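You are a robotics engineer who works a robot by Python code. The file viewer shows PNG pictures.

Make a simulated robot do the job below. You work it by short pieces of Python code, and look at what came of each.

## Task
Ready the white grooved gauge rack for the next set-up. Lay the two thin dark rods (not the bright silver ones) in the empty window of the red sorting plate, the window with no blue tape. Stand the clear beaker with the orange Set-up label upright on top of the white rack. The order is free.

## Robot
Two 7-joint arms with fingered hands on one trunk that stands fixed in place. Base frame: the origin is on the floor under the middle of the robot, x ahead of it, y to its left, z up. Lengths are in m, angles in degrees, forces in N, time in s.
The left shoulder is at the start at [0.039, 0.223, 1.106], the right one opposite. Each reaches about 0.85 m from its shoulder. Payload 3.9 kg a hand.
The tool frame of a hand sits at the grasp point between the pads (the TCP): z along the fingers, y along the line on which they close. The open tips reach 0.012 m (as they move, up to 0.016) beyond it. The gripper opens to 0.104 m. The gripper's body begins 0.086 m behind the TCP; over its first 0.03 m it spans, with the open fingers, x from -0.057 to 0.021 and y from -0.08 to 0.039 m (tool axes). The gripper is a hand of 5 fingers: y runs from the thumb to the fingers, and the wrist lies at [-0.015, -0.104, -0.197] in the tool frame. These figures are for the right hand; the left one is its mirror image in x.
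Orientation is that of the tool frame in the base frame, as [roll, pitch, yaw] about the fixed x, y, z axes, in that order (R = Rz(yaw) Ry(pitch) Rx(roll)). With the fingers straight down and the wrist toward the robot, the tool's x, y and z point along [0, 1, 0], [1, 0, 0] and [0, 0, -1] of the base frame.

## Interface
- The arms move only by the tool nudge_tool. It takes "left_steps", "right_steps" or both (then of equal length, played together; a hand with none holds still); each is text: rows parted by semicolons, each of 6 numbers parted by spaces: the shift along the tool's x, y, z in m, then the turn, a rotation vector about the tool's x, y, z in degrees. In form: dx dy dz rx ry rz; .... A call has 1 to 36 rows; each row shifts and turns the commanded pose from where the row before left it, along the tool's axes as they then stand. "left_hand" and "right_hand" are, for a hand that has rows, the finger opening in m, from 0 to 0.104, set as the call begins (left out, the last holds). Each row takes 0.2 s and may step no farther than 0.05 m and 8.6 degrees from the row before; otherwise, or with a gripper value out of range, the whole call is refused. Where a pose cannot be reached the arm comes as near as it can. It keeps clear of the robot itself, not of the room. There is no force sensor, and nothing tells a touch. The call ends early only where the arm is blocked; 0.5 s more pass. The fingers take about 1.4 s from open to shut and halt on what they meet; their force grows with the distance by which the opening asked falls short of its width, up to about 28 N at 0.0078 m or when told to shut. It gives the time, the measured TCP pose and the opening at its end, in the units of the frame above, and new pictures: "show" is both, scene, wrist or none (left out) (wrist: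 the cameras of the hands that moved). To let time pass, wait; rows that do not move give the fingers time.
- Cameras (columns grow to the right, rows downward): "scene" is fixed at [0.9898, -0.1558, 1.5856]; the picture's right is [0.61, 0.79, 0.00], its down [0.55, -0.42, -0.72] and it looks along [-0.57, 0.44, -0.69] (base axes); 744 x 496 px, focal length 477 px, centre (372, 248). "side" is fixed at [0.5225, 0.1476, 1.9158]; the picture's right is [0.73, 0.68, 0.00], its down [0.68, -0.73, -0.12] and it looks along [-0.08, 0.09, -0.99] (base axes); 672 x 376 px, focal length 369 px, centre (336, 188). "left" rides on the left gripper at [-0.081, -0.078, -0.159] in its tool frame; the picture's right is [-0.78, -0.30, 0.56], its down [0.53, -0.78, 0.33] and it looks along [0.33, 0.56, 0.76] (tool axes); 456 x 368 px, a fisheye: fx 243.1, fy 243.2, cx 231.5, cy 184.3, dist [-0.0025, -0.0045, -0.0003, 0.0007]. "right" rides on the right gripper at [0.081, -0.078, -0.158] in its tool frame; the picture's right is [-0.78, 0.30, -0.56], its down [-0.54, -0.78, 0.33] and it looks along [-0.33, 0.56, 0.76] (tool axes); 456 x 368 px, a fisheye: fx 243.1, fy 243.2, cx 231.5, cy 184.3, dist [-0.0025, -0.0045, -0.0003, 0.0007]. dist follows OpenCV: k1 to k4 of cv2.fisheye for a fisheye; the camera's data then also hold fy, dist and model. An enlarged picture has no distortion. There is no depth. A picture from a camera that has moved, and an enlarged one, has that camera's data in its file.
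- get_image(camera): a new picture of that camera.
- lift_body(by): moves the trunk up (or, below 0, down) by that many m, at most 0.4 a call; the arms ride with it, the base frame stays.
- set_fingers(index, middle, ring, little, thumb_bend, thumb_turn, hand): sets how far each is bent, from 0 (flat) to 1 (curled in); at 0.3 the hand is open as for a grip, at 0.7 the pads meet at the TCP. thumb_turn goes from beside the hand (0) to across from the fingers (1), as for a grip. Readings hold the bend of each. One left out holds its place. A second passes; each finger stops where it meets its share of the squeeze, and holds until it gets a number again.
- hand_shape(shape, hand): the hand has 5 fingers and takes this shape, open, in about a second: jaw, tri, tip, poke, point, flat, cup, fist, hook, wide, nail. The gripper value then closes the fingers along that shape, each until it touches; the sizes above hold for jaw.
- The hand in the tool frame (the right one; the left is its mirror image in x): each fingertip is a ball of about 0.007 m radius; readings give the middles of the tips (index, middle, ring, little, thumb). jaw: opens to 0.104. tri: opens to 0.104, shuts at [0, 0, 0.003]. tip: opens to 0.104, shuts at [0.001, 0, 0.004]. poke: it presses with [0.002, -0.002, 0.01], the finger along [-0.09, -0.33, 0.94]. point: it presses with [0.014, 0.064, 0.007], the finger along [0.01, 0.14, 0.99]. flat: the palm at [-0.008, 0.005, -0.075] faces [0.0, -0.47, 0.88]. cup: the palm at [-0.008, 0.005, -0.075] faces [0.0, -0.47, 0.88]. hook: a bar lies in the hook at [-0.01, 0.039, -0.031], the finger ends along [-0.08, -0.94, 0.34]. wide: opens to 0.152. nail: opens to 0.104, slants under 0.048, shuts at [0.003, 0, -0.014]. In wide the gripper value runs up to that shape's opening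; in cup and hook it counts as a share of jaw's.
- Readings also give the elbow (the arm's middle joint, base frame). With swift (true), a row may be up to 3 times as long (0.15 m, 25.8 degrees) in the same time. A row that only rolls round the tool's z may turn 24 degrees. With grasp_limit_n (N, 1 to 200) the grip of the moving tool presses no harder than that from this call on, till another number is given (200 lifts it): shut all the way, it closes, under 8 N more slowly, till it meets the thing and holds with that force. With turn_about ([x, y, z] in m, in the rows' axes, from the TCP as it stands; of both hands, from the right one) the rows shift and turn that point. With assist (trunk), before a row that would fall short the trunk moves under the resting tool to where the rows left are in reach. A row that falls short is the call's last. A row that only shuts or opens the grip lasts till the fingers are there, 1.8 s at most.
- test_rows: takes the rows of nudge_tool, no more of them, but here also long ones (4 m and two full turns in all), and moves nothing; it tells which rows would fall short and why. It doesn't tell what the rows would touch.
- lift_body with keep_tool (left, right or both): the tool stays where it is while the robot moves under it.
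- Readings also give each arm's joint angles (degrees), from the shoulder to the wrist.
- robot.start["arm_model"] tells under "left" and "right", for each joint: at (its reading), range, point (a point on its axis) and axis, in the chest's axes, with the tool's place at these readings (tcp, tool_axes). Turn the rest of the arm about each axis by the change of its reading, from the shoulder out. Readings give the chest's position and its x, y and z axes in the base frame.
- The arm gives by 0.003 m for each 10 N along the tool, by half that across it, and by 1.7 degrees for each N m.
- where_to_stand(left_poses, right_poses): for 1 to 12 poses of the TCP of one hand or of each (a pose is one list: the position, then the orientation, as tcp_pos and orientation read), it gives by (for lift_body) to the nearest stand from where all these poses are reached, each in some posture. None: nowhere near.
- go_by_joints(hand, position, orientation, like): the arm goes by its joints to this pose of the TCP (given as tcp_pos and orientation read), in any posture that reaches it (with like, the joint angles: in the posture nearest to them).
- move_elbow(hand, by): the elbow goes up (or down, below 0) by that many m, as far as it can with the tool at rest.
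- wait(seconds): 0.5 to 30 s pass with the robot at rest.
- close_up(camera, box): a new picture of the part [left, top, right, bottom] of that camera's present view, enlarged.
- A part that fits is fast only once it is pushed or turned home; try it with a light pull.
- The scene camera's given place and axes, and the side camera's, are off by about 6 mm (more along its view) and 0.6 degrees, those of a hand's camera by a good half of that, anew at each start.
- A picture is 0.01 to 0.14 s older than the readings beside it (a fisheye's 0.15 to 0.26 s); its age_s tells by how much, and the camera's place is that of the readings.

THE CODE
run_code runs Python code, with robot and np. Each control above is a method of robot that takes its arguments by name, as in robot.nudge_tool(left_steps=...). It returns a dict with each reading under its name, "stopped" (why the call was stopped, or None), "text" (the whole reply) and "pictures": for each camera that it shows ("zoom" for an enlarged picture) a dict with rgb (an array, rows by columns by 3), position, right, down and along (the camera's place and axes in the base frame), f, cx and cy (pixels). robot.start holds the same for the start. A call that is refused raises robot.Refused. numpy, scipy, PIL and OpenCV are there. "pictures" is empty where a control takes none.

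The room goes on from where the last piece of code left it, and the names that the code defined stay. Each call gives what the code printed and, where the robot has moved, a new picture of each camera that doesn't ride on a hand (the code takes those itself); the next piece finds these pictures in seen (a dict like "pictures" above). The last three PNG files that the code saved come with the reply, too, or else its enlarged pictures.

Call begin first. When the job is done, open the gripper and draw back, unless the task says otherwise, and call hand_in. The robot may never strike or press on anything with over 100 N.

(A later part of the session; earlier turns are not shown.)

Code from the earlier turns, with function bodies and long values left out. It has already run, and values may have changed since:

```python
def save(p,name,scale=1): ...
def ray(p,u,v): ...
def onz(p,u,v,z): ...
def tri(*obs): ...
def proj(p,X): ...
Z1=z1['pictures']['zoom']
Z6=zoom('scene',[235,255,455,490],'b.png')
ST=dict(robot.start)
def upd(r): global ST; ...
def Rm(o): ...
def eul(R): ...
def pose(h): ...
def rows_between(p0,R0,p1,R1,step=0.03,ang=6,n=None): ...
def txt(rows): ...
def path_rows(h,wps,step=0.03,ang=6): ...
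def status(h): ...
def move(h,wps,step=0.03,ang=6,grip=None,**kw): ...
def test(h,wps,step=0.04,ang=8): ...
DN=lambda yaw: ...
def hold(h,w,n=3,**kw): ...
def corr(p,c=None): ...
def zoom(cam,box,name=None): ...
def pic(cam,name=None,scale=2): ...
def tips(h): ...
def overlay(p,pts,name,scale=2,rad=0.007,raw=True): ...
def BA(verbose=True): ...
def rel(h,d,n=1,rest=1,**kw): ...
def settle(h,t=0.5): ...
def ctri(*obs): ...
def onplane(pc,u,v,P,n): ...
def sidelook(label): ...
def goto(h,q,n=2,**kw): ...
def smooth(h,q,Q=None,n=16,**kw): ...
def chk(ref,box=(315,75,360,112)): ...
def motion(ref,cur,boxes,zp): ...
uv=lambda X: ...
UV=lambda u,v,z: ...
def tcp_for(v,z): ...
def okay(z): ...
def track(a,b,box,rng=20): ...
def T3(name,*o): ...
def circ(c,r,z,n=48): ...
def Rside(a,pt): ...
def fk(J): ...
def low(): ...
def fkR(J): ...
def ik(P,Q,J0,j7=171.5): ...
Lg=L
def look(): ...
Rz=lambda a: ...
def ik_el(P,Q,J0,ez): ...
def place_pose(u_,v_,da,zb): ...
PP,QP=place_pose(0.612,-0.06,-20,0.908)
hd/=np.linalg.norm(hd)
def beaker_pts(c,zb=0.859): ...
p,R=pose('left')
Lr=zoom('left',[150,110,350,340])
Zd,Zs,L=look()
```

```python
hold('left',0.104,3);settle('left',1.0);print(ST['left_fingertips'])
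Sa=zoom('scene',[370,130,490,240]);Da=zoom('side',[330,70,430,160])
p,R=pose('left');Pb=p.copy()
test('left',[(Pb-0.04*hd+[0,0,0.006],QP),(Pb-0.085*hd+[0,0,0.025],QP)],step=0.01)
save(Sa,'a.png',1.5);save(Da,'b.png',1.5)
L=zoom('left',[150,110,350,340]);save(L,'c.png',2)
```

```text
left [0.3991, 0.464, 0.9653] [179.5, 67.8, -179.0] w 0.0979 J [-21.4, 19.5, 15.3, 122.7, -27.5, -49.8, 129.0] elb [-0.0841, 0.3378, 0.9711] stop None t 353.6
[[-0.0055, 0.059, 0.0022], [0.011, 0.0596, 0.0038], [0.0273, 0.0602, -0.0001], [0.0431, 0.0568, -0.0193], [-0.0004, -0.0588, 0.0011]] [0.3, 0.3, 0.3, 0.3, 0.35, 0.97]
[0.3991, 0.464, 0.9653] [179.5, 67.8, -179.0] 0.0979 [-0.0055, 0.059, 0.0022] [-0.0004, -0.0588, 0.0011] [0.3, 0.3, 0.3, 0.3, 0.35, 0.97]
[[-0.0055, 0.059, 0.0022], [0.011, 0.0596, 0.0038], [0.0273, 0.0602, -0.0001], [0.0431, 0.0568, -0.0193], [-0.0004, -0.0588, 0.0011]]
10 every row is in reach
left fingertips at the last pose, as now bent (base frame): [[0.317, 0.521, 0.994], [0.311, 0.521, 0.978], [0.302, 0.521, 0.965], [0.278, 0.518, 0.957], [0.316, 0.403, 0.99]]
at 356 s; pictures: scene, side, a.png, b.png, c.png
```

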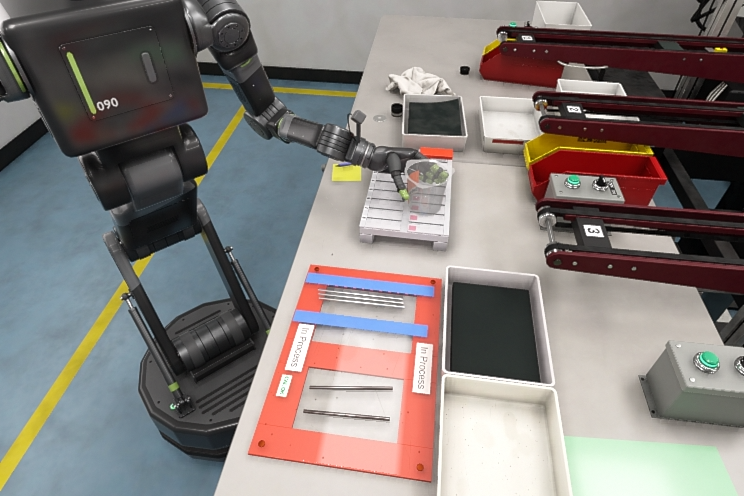

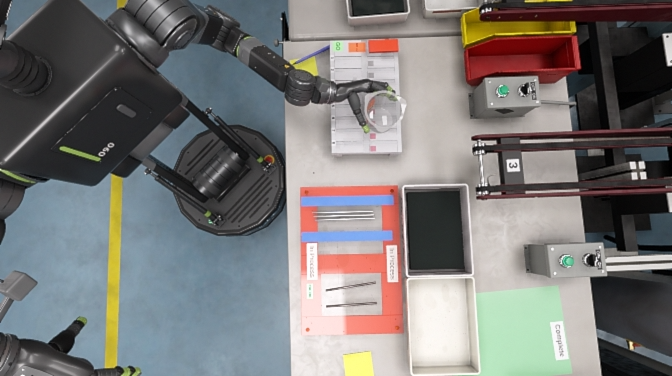

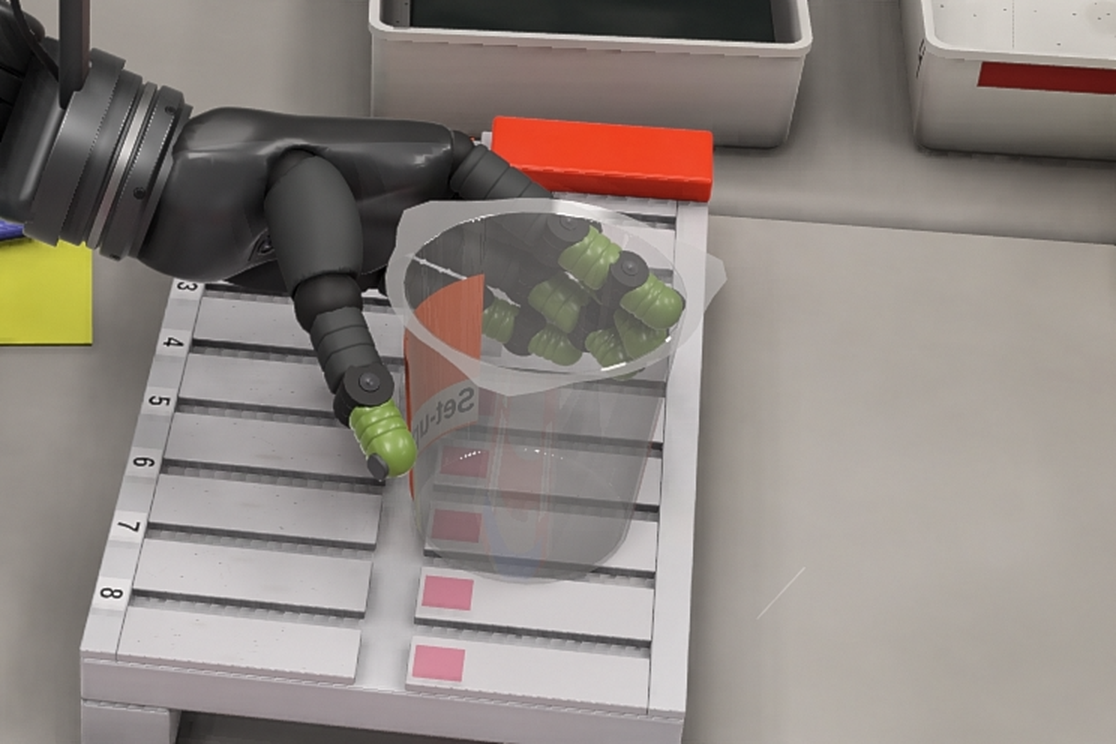

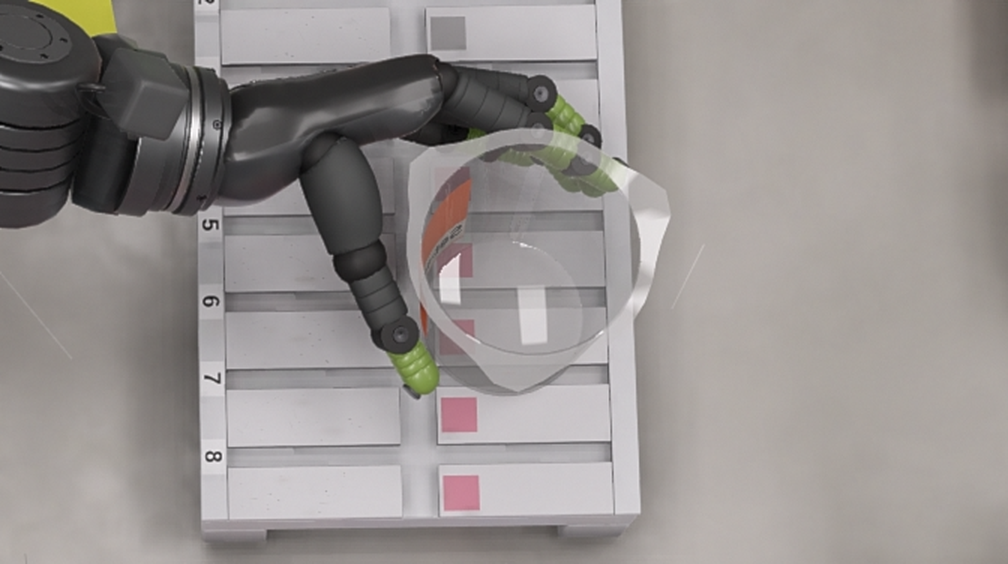

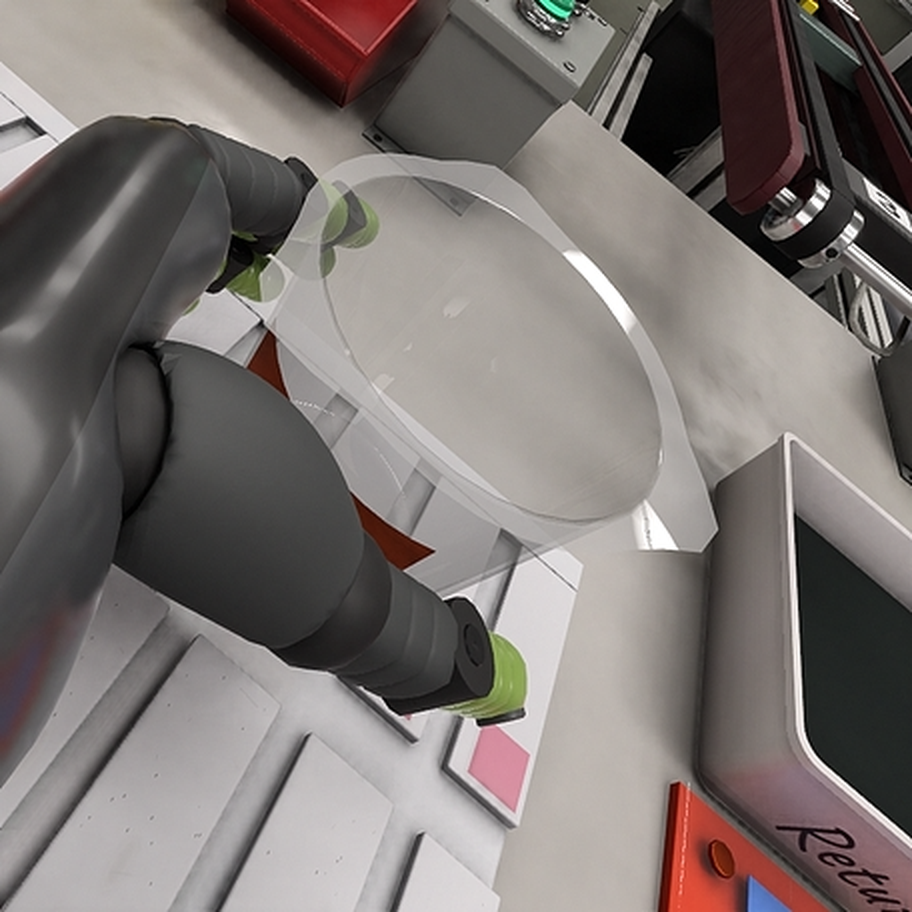

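```python
move('left',[(Pb-0.04*hd+[0,0,0.006],QP),(Pb-0.088*hd+[0,0,0.025],QP)],step=0.01);settle('left');low()
Sb=zoom('scene',[370,130,490,240],'a.png');print(track(Sa,Sb,(455,160,490,205)),track(Sa,Sb,(290,360,420,395)))
p,R=pose('left')
W1=(p+[0,0.01,0.05],Rside(2,35));W2=(np.array([0.30,0.50,1.13]),Rside(0,60));W3=(np.array([0.28,0.47,1.20]),Rside(0,85))
test('left',[W1,W2,W3],step=0.02,ang=4)
```

```text
left [0.3096, 0.4624, 0.9897] [-178.5, 67.9, -177.1] w 0.0979 J [-39.4, 16.8, 24.0, 136.5, -23.7, -46.8, 130.8] elb [-0.175, 0.3281, 1.008] stop None t 360.7
[0.3095, 0.4625, 0.9896] [-178.5, 67.9, -177.1] 0.0979 [-0.0055, 0.059, 0.0022] [-0.0004, -0.0588, 0.0011] [0.3, 0.3, 0.3, 0.3, 0.35, 0.97]
  wrist (0.3327, -0.17, 1.0528) housing low 1.003 elbow (0.0965, -0.3552, 1.0102)
[-0.04  0.01  0.96] [0.02 0.01 1.  ]
18 left hand would fall short: row 4, 5, 6, 7, 8, 9, 10, 11, 12, 13, 14, 15, 16, 17, 18 (row 4: joint 4 at its end (1 is at the shoulder); short by 0.012 m and 3.0 degrees; another posture of the arm reaches the last pose; with assist the robot looks for a place from which the rows are in reach)
left fingertips at the last pose, as now bent (base frame): [[0.288, 0.528, 1.198], [0.271, 0.528, 1.196], [0.255, 0.529, 1.198], [0.237, 0.525, 1.216], [0.282, 0.41, 1.199]]
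at 362 s; pictures: scene, side, a.png
```

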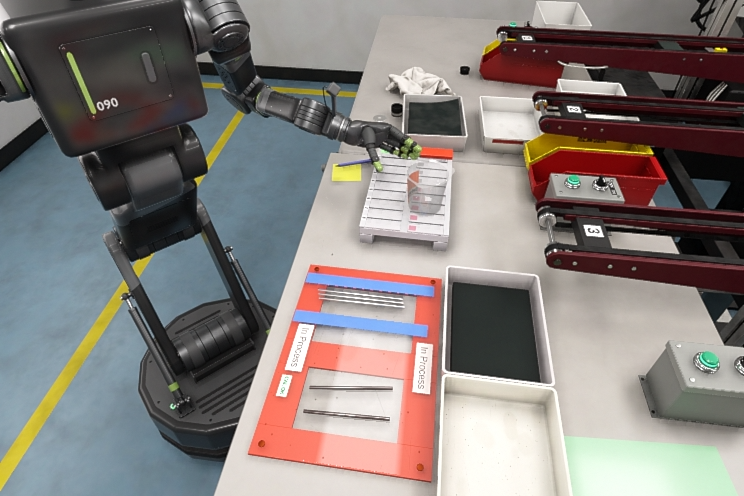

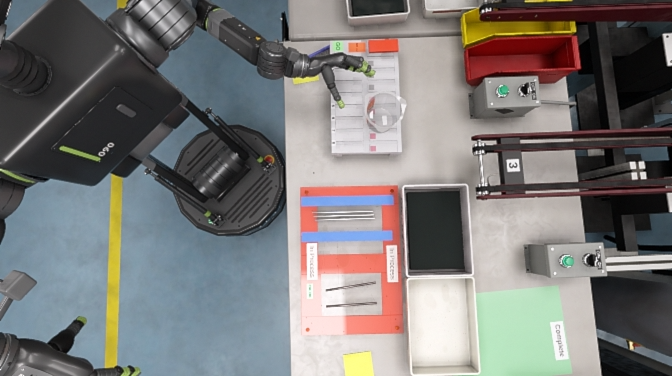

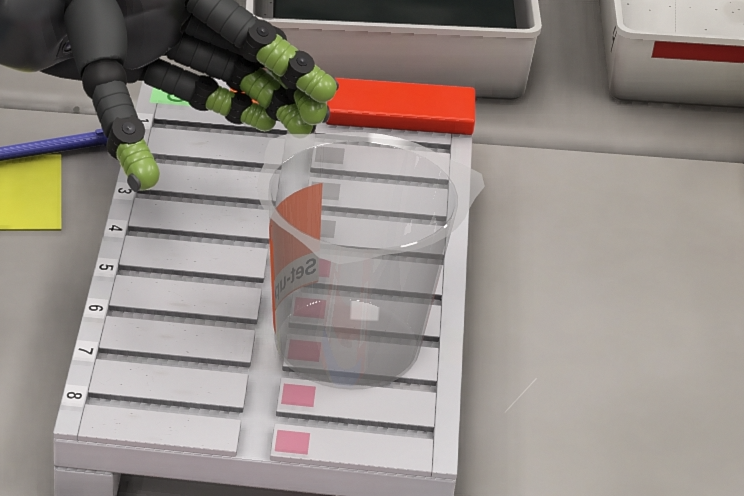

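```python
W=[(np.array([0.303,0.48,1.035]),QP),(np.array([0.28,0.62,1.13]),QP)]
r=test('left',W,step=0.02,ang=4)
if 'every row is in reach' in r['text']:
    move('left',W,step=0.015,ang=4);settle('left',2.0);low()
Sb=zoom('scene',[370,130,490,240],'a.png');print(track(Sa,Sb,(455,160,490,205)),track(Sa,Sb,(290,360,420,395)))
Zf=zoom('side',[285,30,425,345],'b.png')
Zf2=zoom('scene',[235,255,455,490],'c.png')
for n,b in[('silver L',(305,62,345,100)),('silver R',(470,85,505,118)),('bolt1',(298,18,328,42)),('bolt3',(515,433,545,463)),('tray',(575,235,610,275))]:
    print(n,track(Z6,Zf2,b))
Zr=zoom('scene',[330,130,480,260])
for n,b in[('NL leg',(190,385,262,440)),('NR leg',(470,415,545,470)),('red block',(525,60,565,110)),('pen',(95,120,160,150)),('note',(85,170,130,205))]:
    print(n,track(Z1,Zr,b,30))
```

```text
12 every row is in reach
left fingertips at the last pose, as now bent (base frame): [[0.284, 0.678, 1.136], [0.278, 0.678, 1.12], [0.269, 0.678, 1.107], [0.245, 0.675, 1.099], [0.283, 0.56, 1.131]]
left [0.2808, 0.6199, 1.1317] [179.7, 67.9, -178.7] w 0.0979 J [-48.8, 35.5, 65.9, 129.3, 28.4, -47.8, 112.0] elb [-0.1773, 0.4258, 1.0878] stop None t 367.8
[0.2812, 0.6194, 1.1319] [179.7, 67.9, -178.7] 0.0979 [-0.0055, 0.059, 0.0022] [-0.0004, -0.0588, 0.0011] [0.3, 0.3, 0.3, 0.3, 0.35, 0.97]
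  wrist (0.4171, -0.3038, 1.1931) housing low 1.144 elbow (0.1636, -0.4325, 1.0881)
[-0.02  0.06  0.96] [0.02 0.01 1.  ]
silver L [ 0.01 -0.01  1.  ]
silver R [-0.02 -0.    1.  ]
bolt1 [ 0.02 -0.02  1.  ]
bolt3 [-0.02  0.    1.  ]
tray [ 0.01 -0.01  1.  ]
NL leg [-0.33 -0.28  0.97]
NR leg [-0.74 -0.9   0.98]
red block [-1.68 -0.67  0.97]
pen [-0.01  0.02  1.  ]
note [-0. -0.  1.]
at 371 s; pictures: scene, side, a.png, b.png, c.png
```

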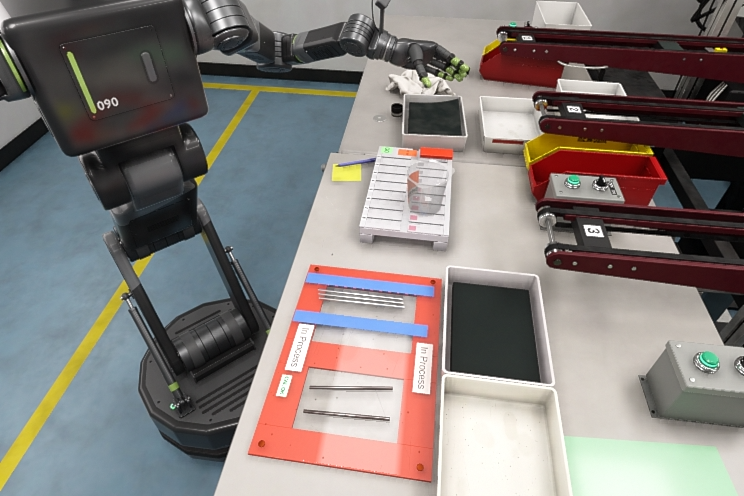

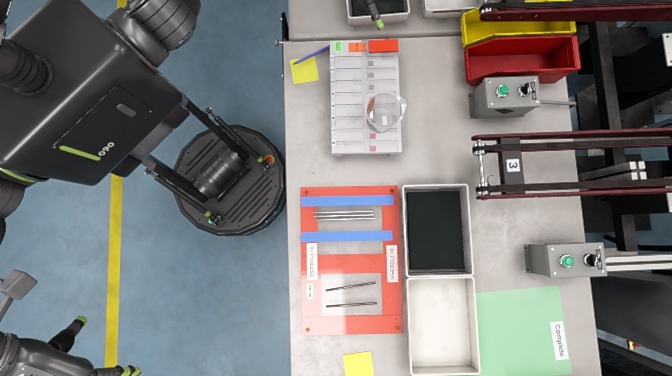

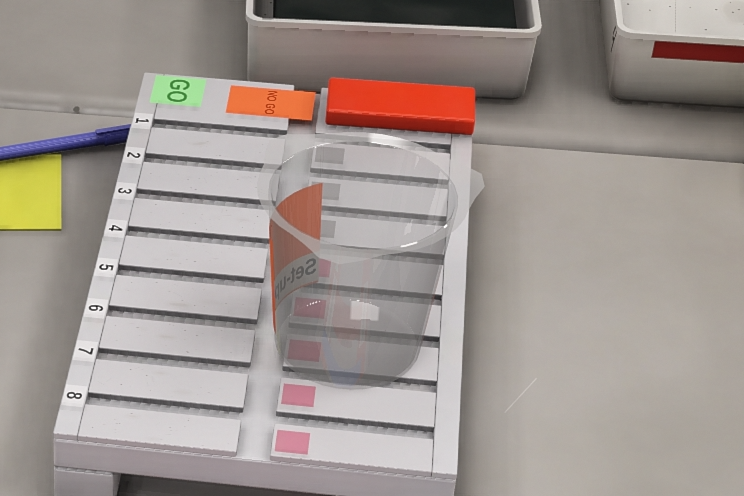

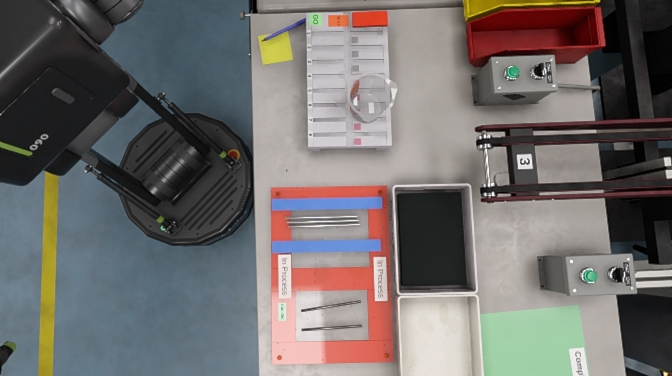

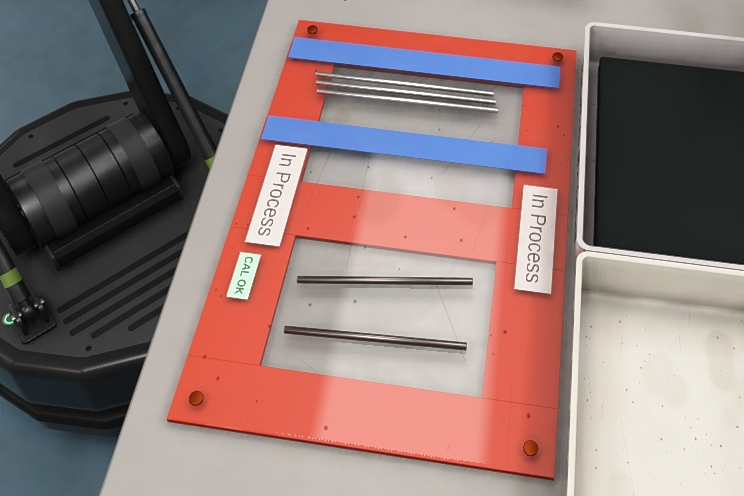

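Request:
hand_in()

```text
Handed in.
```

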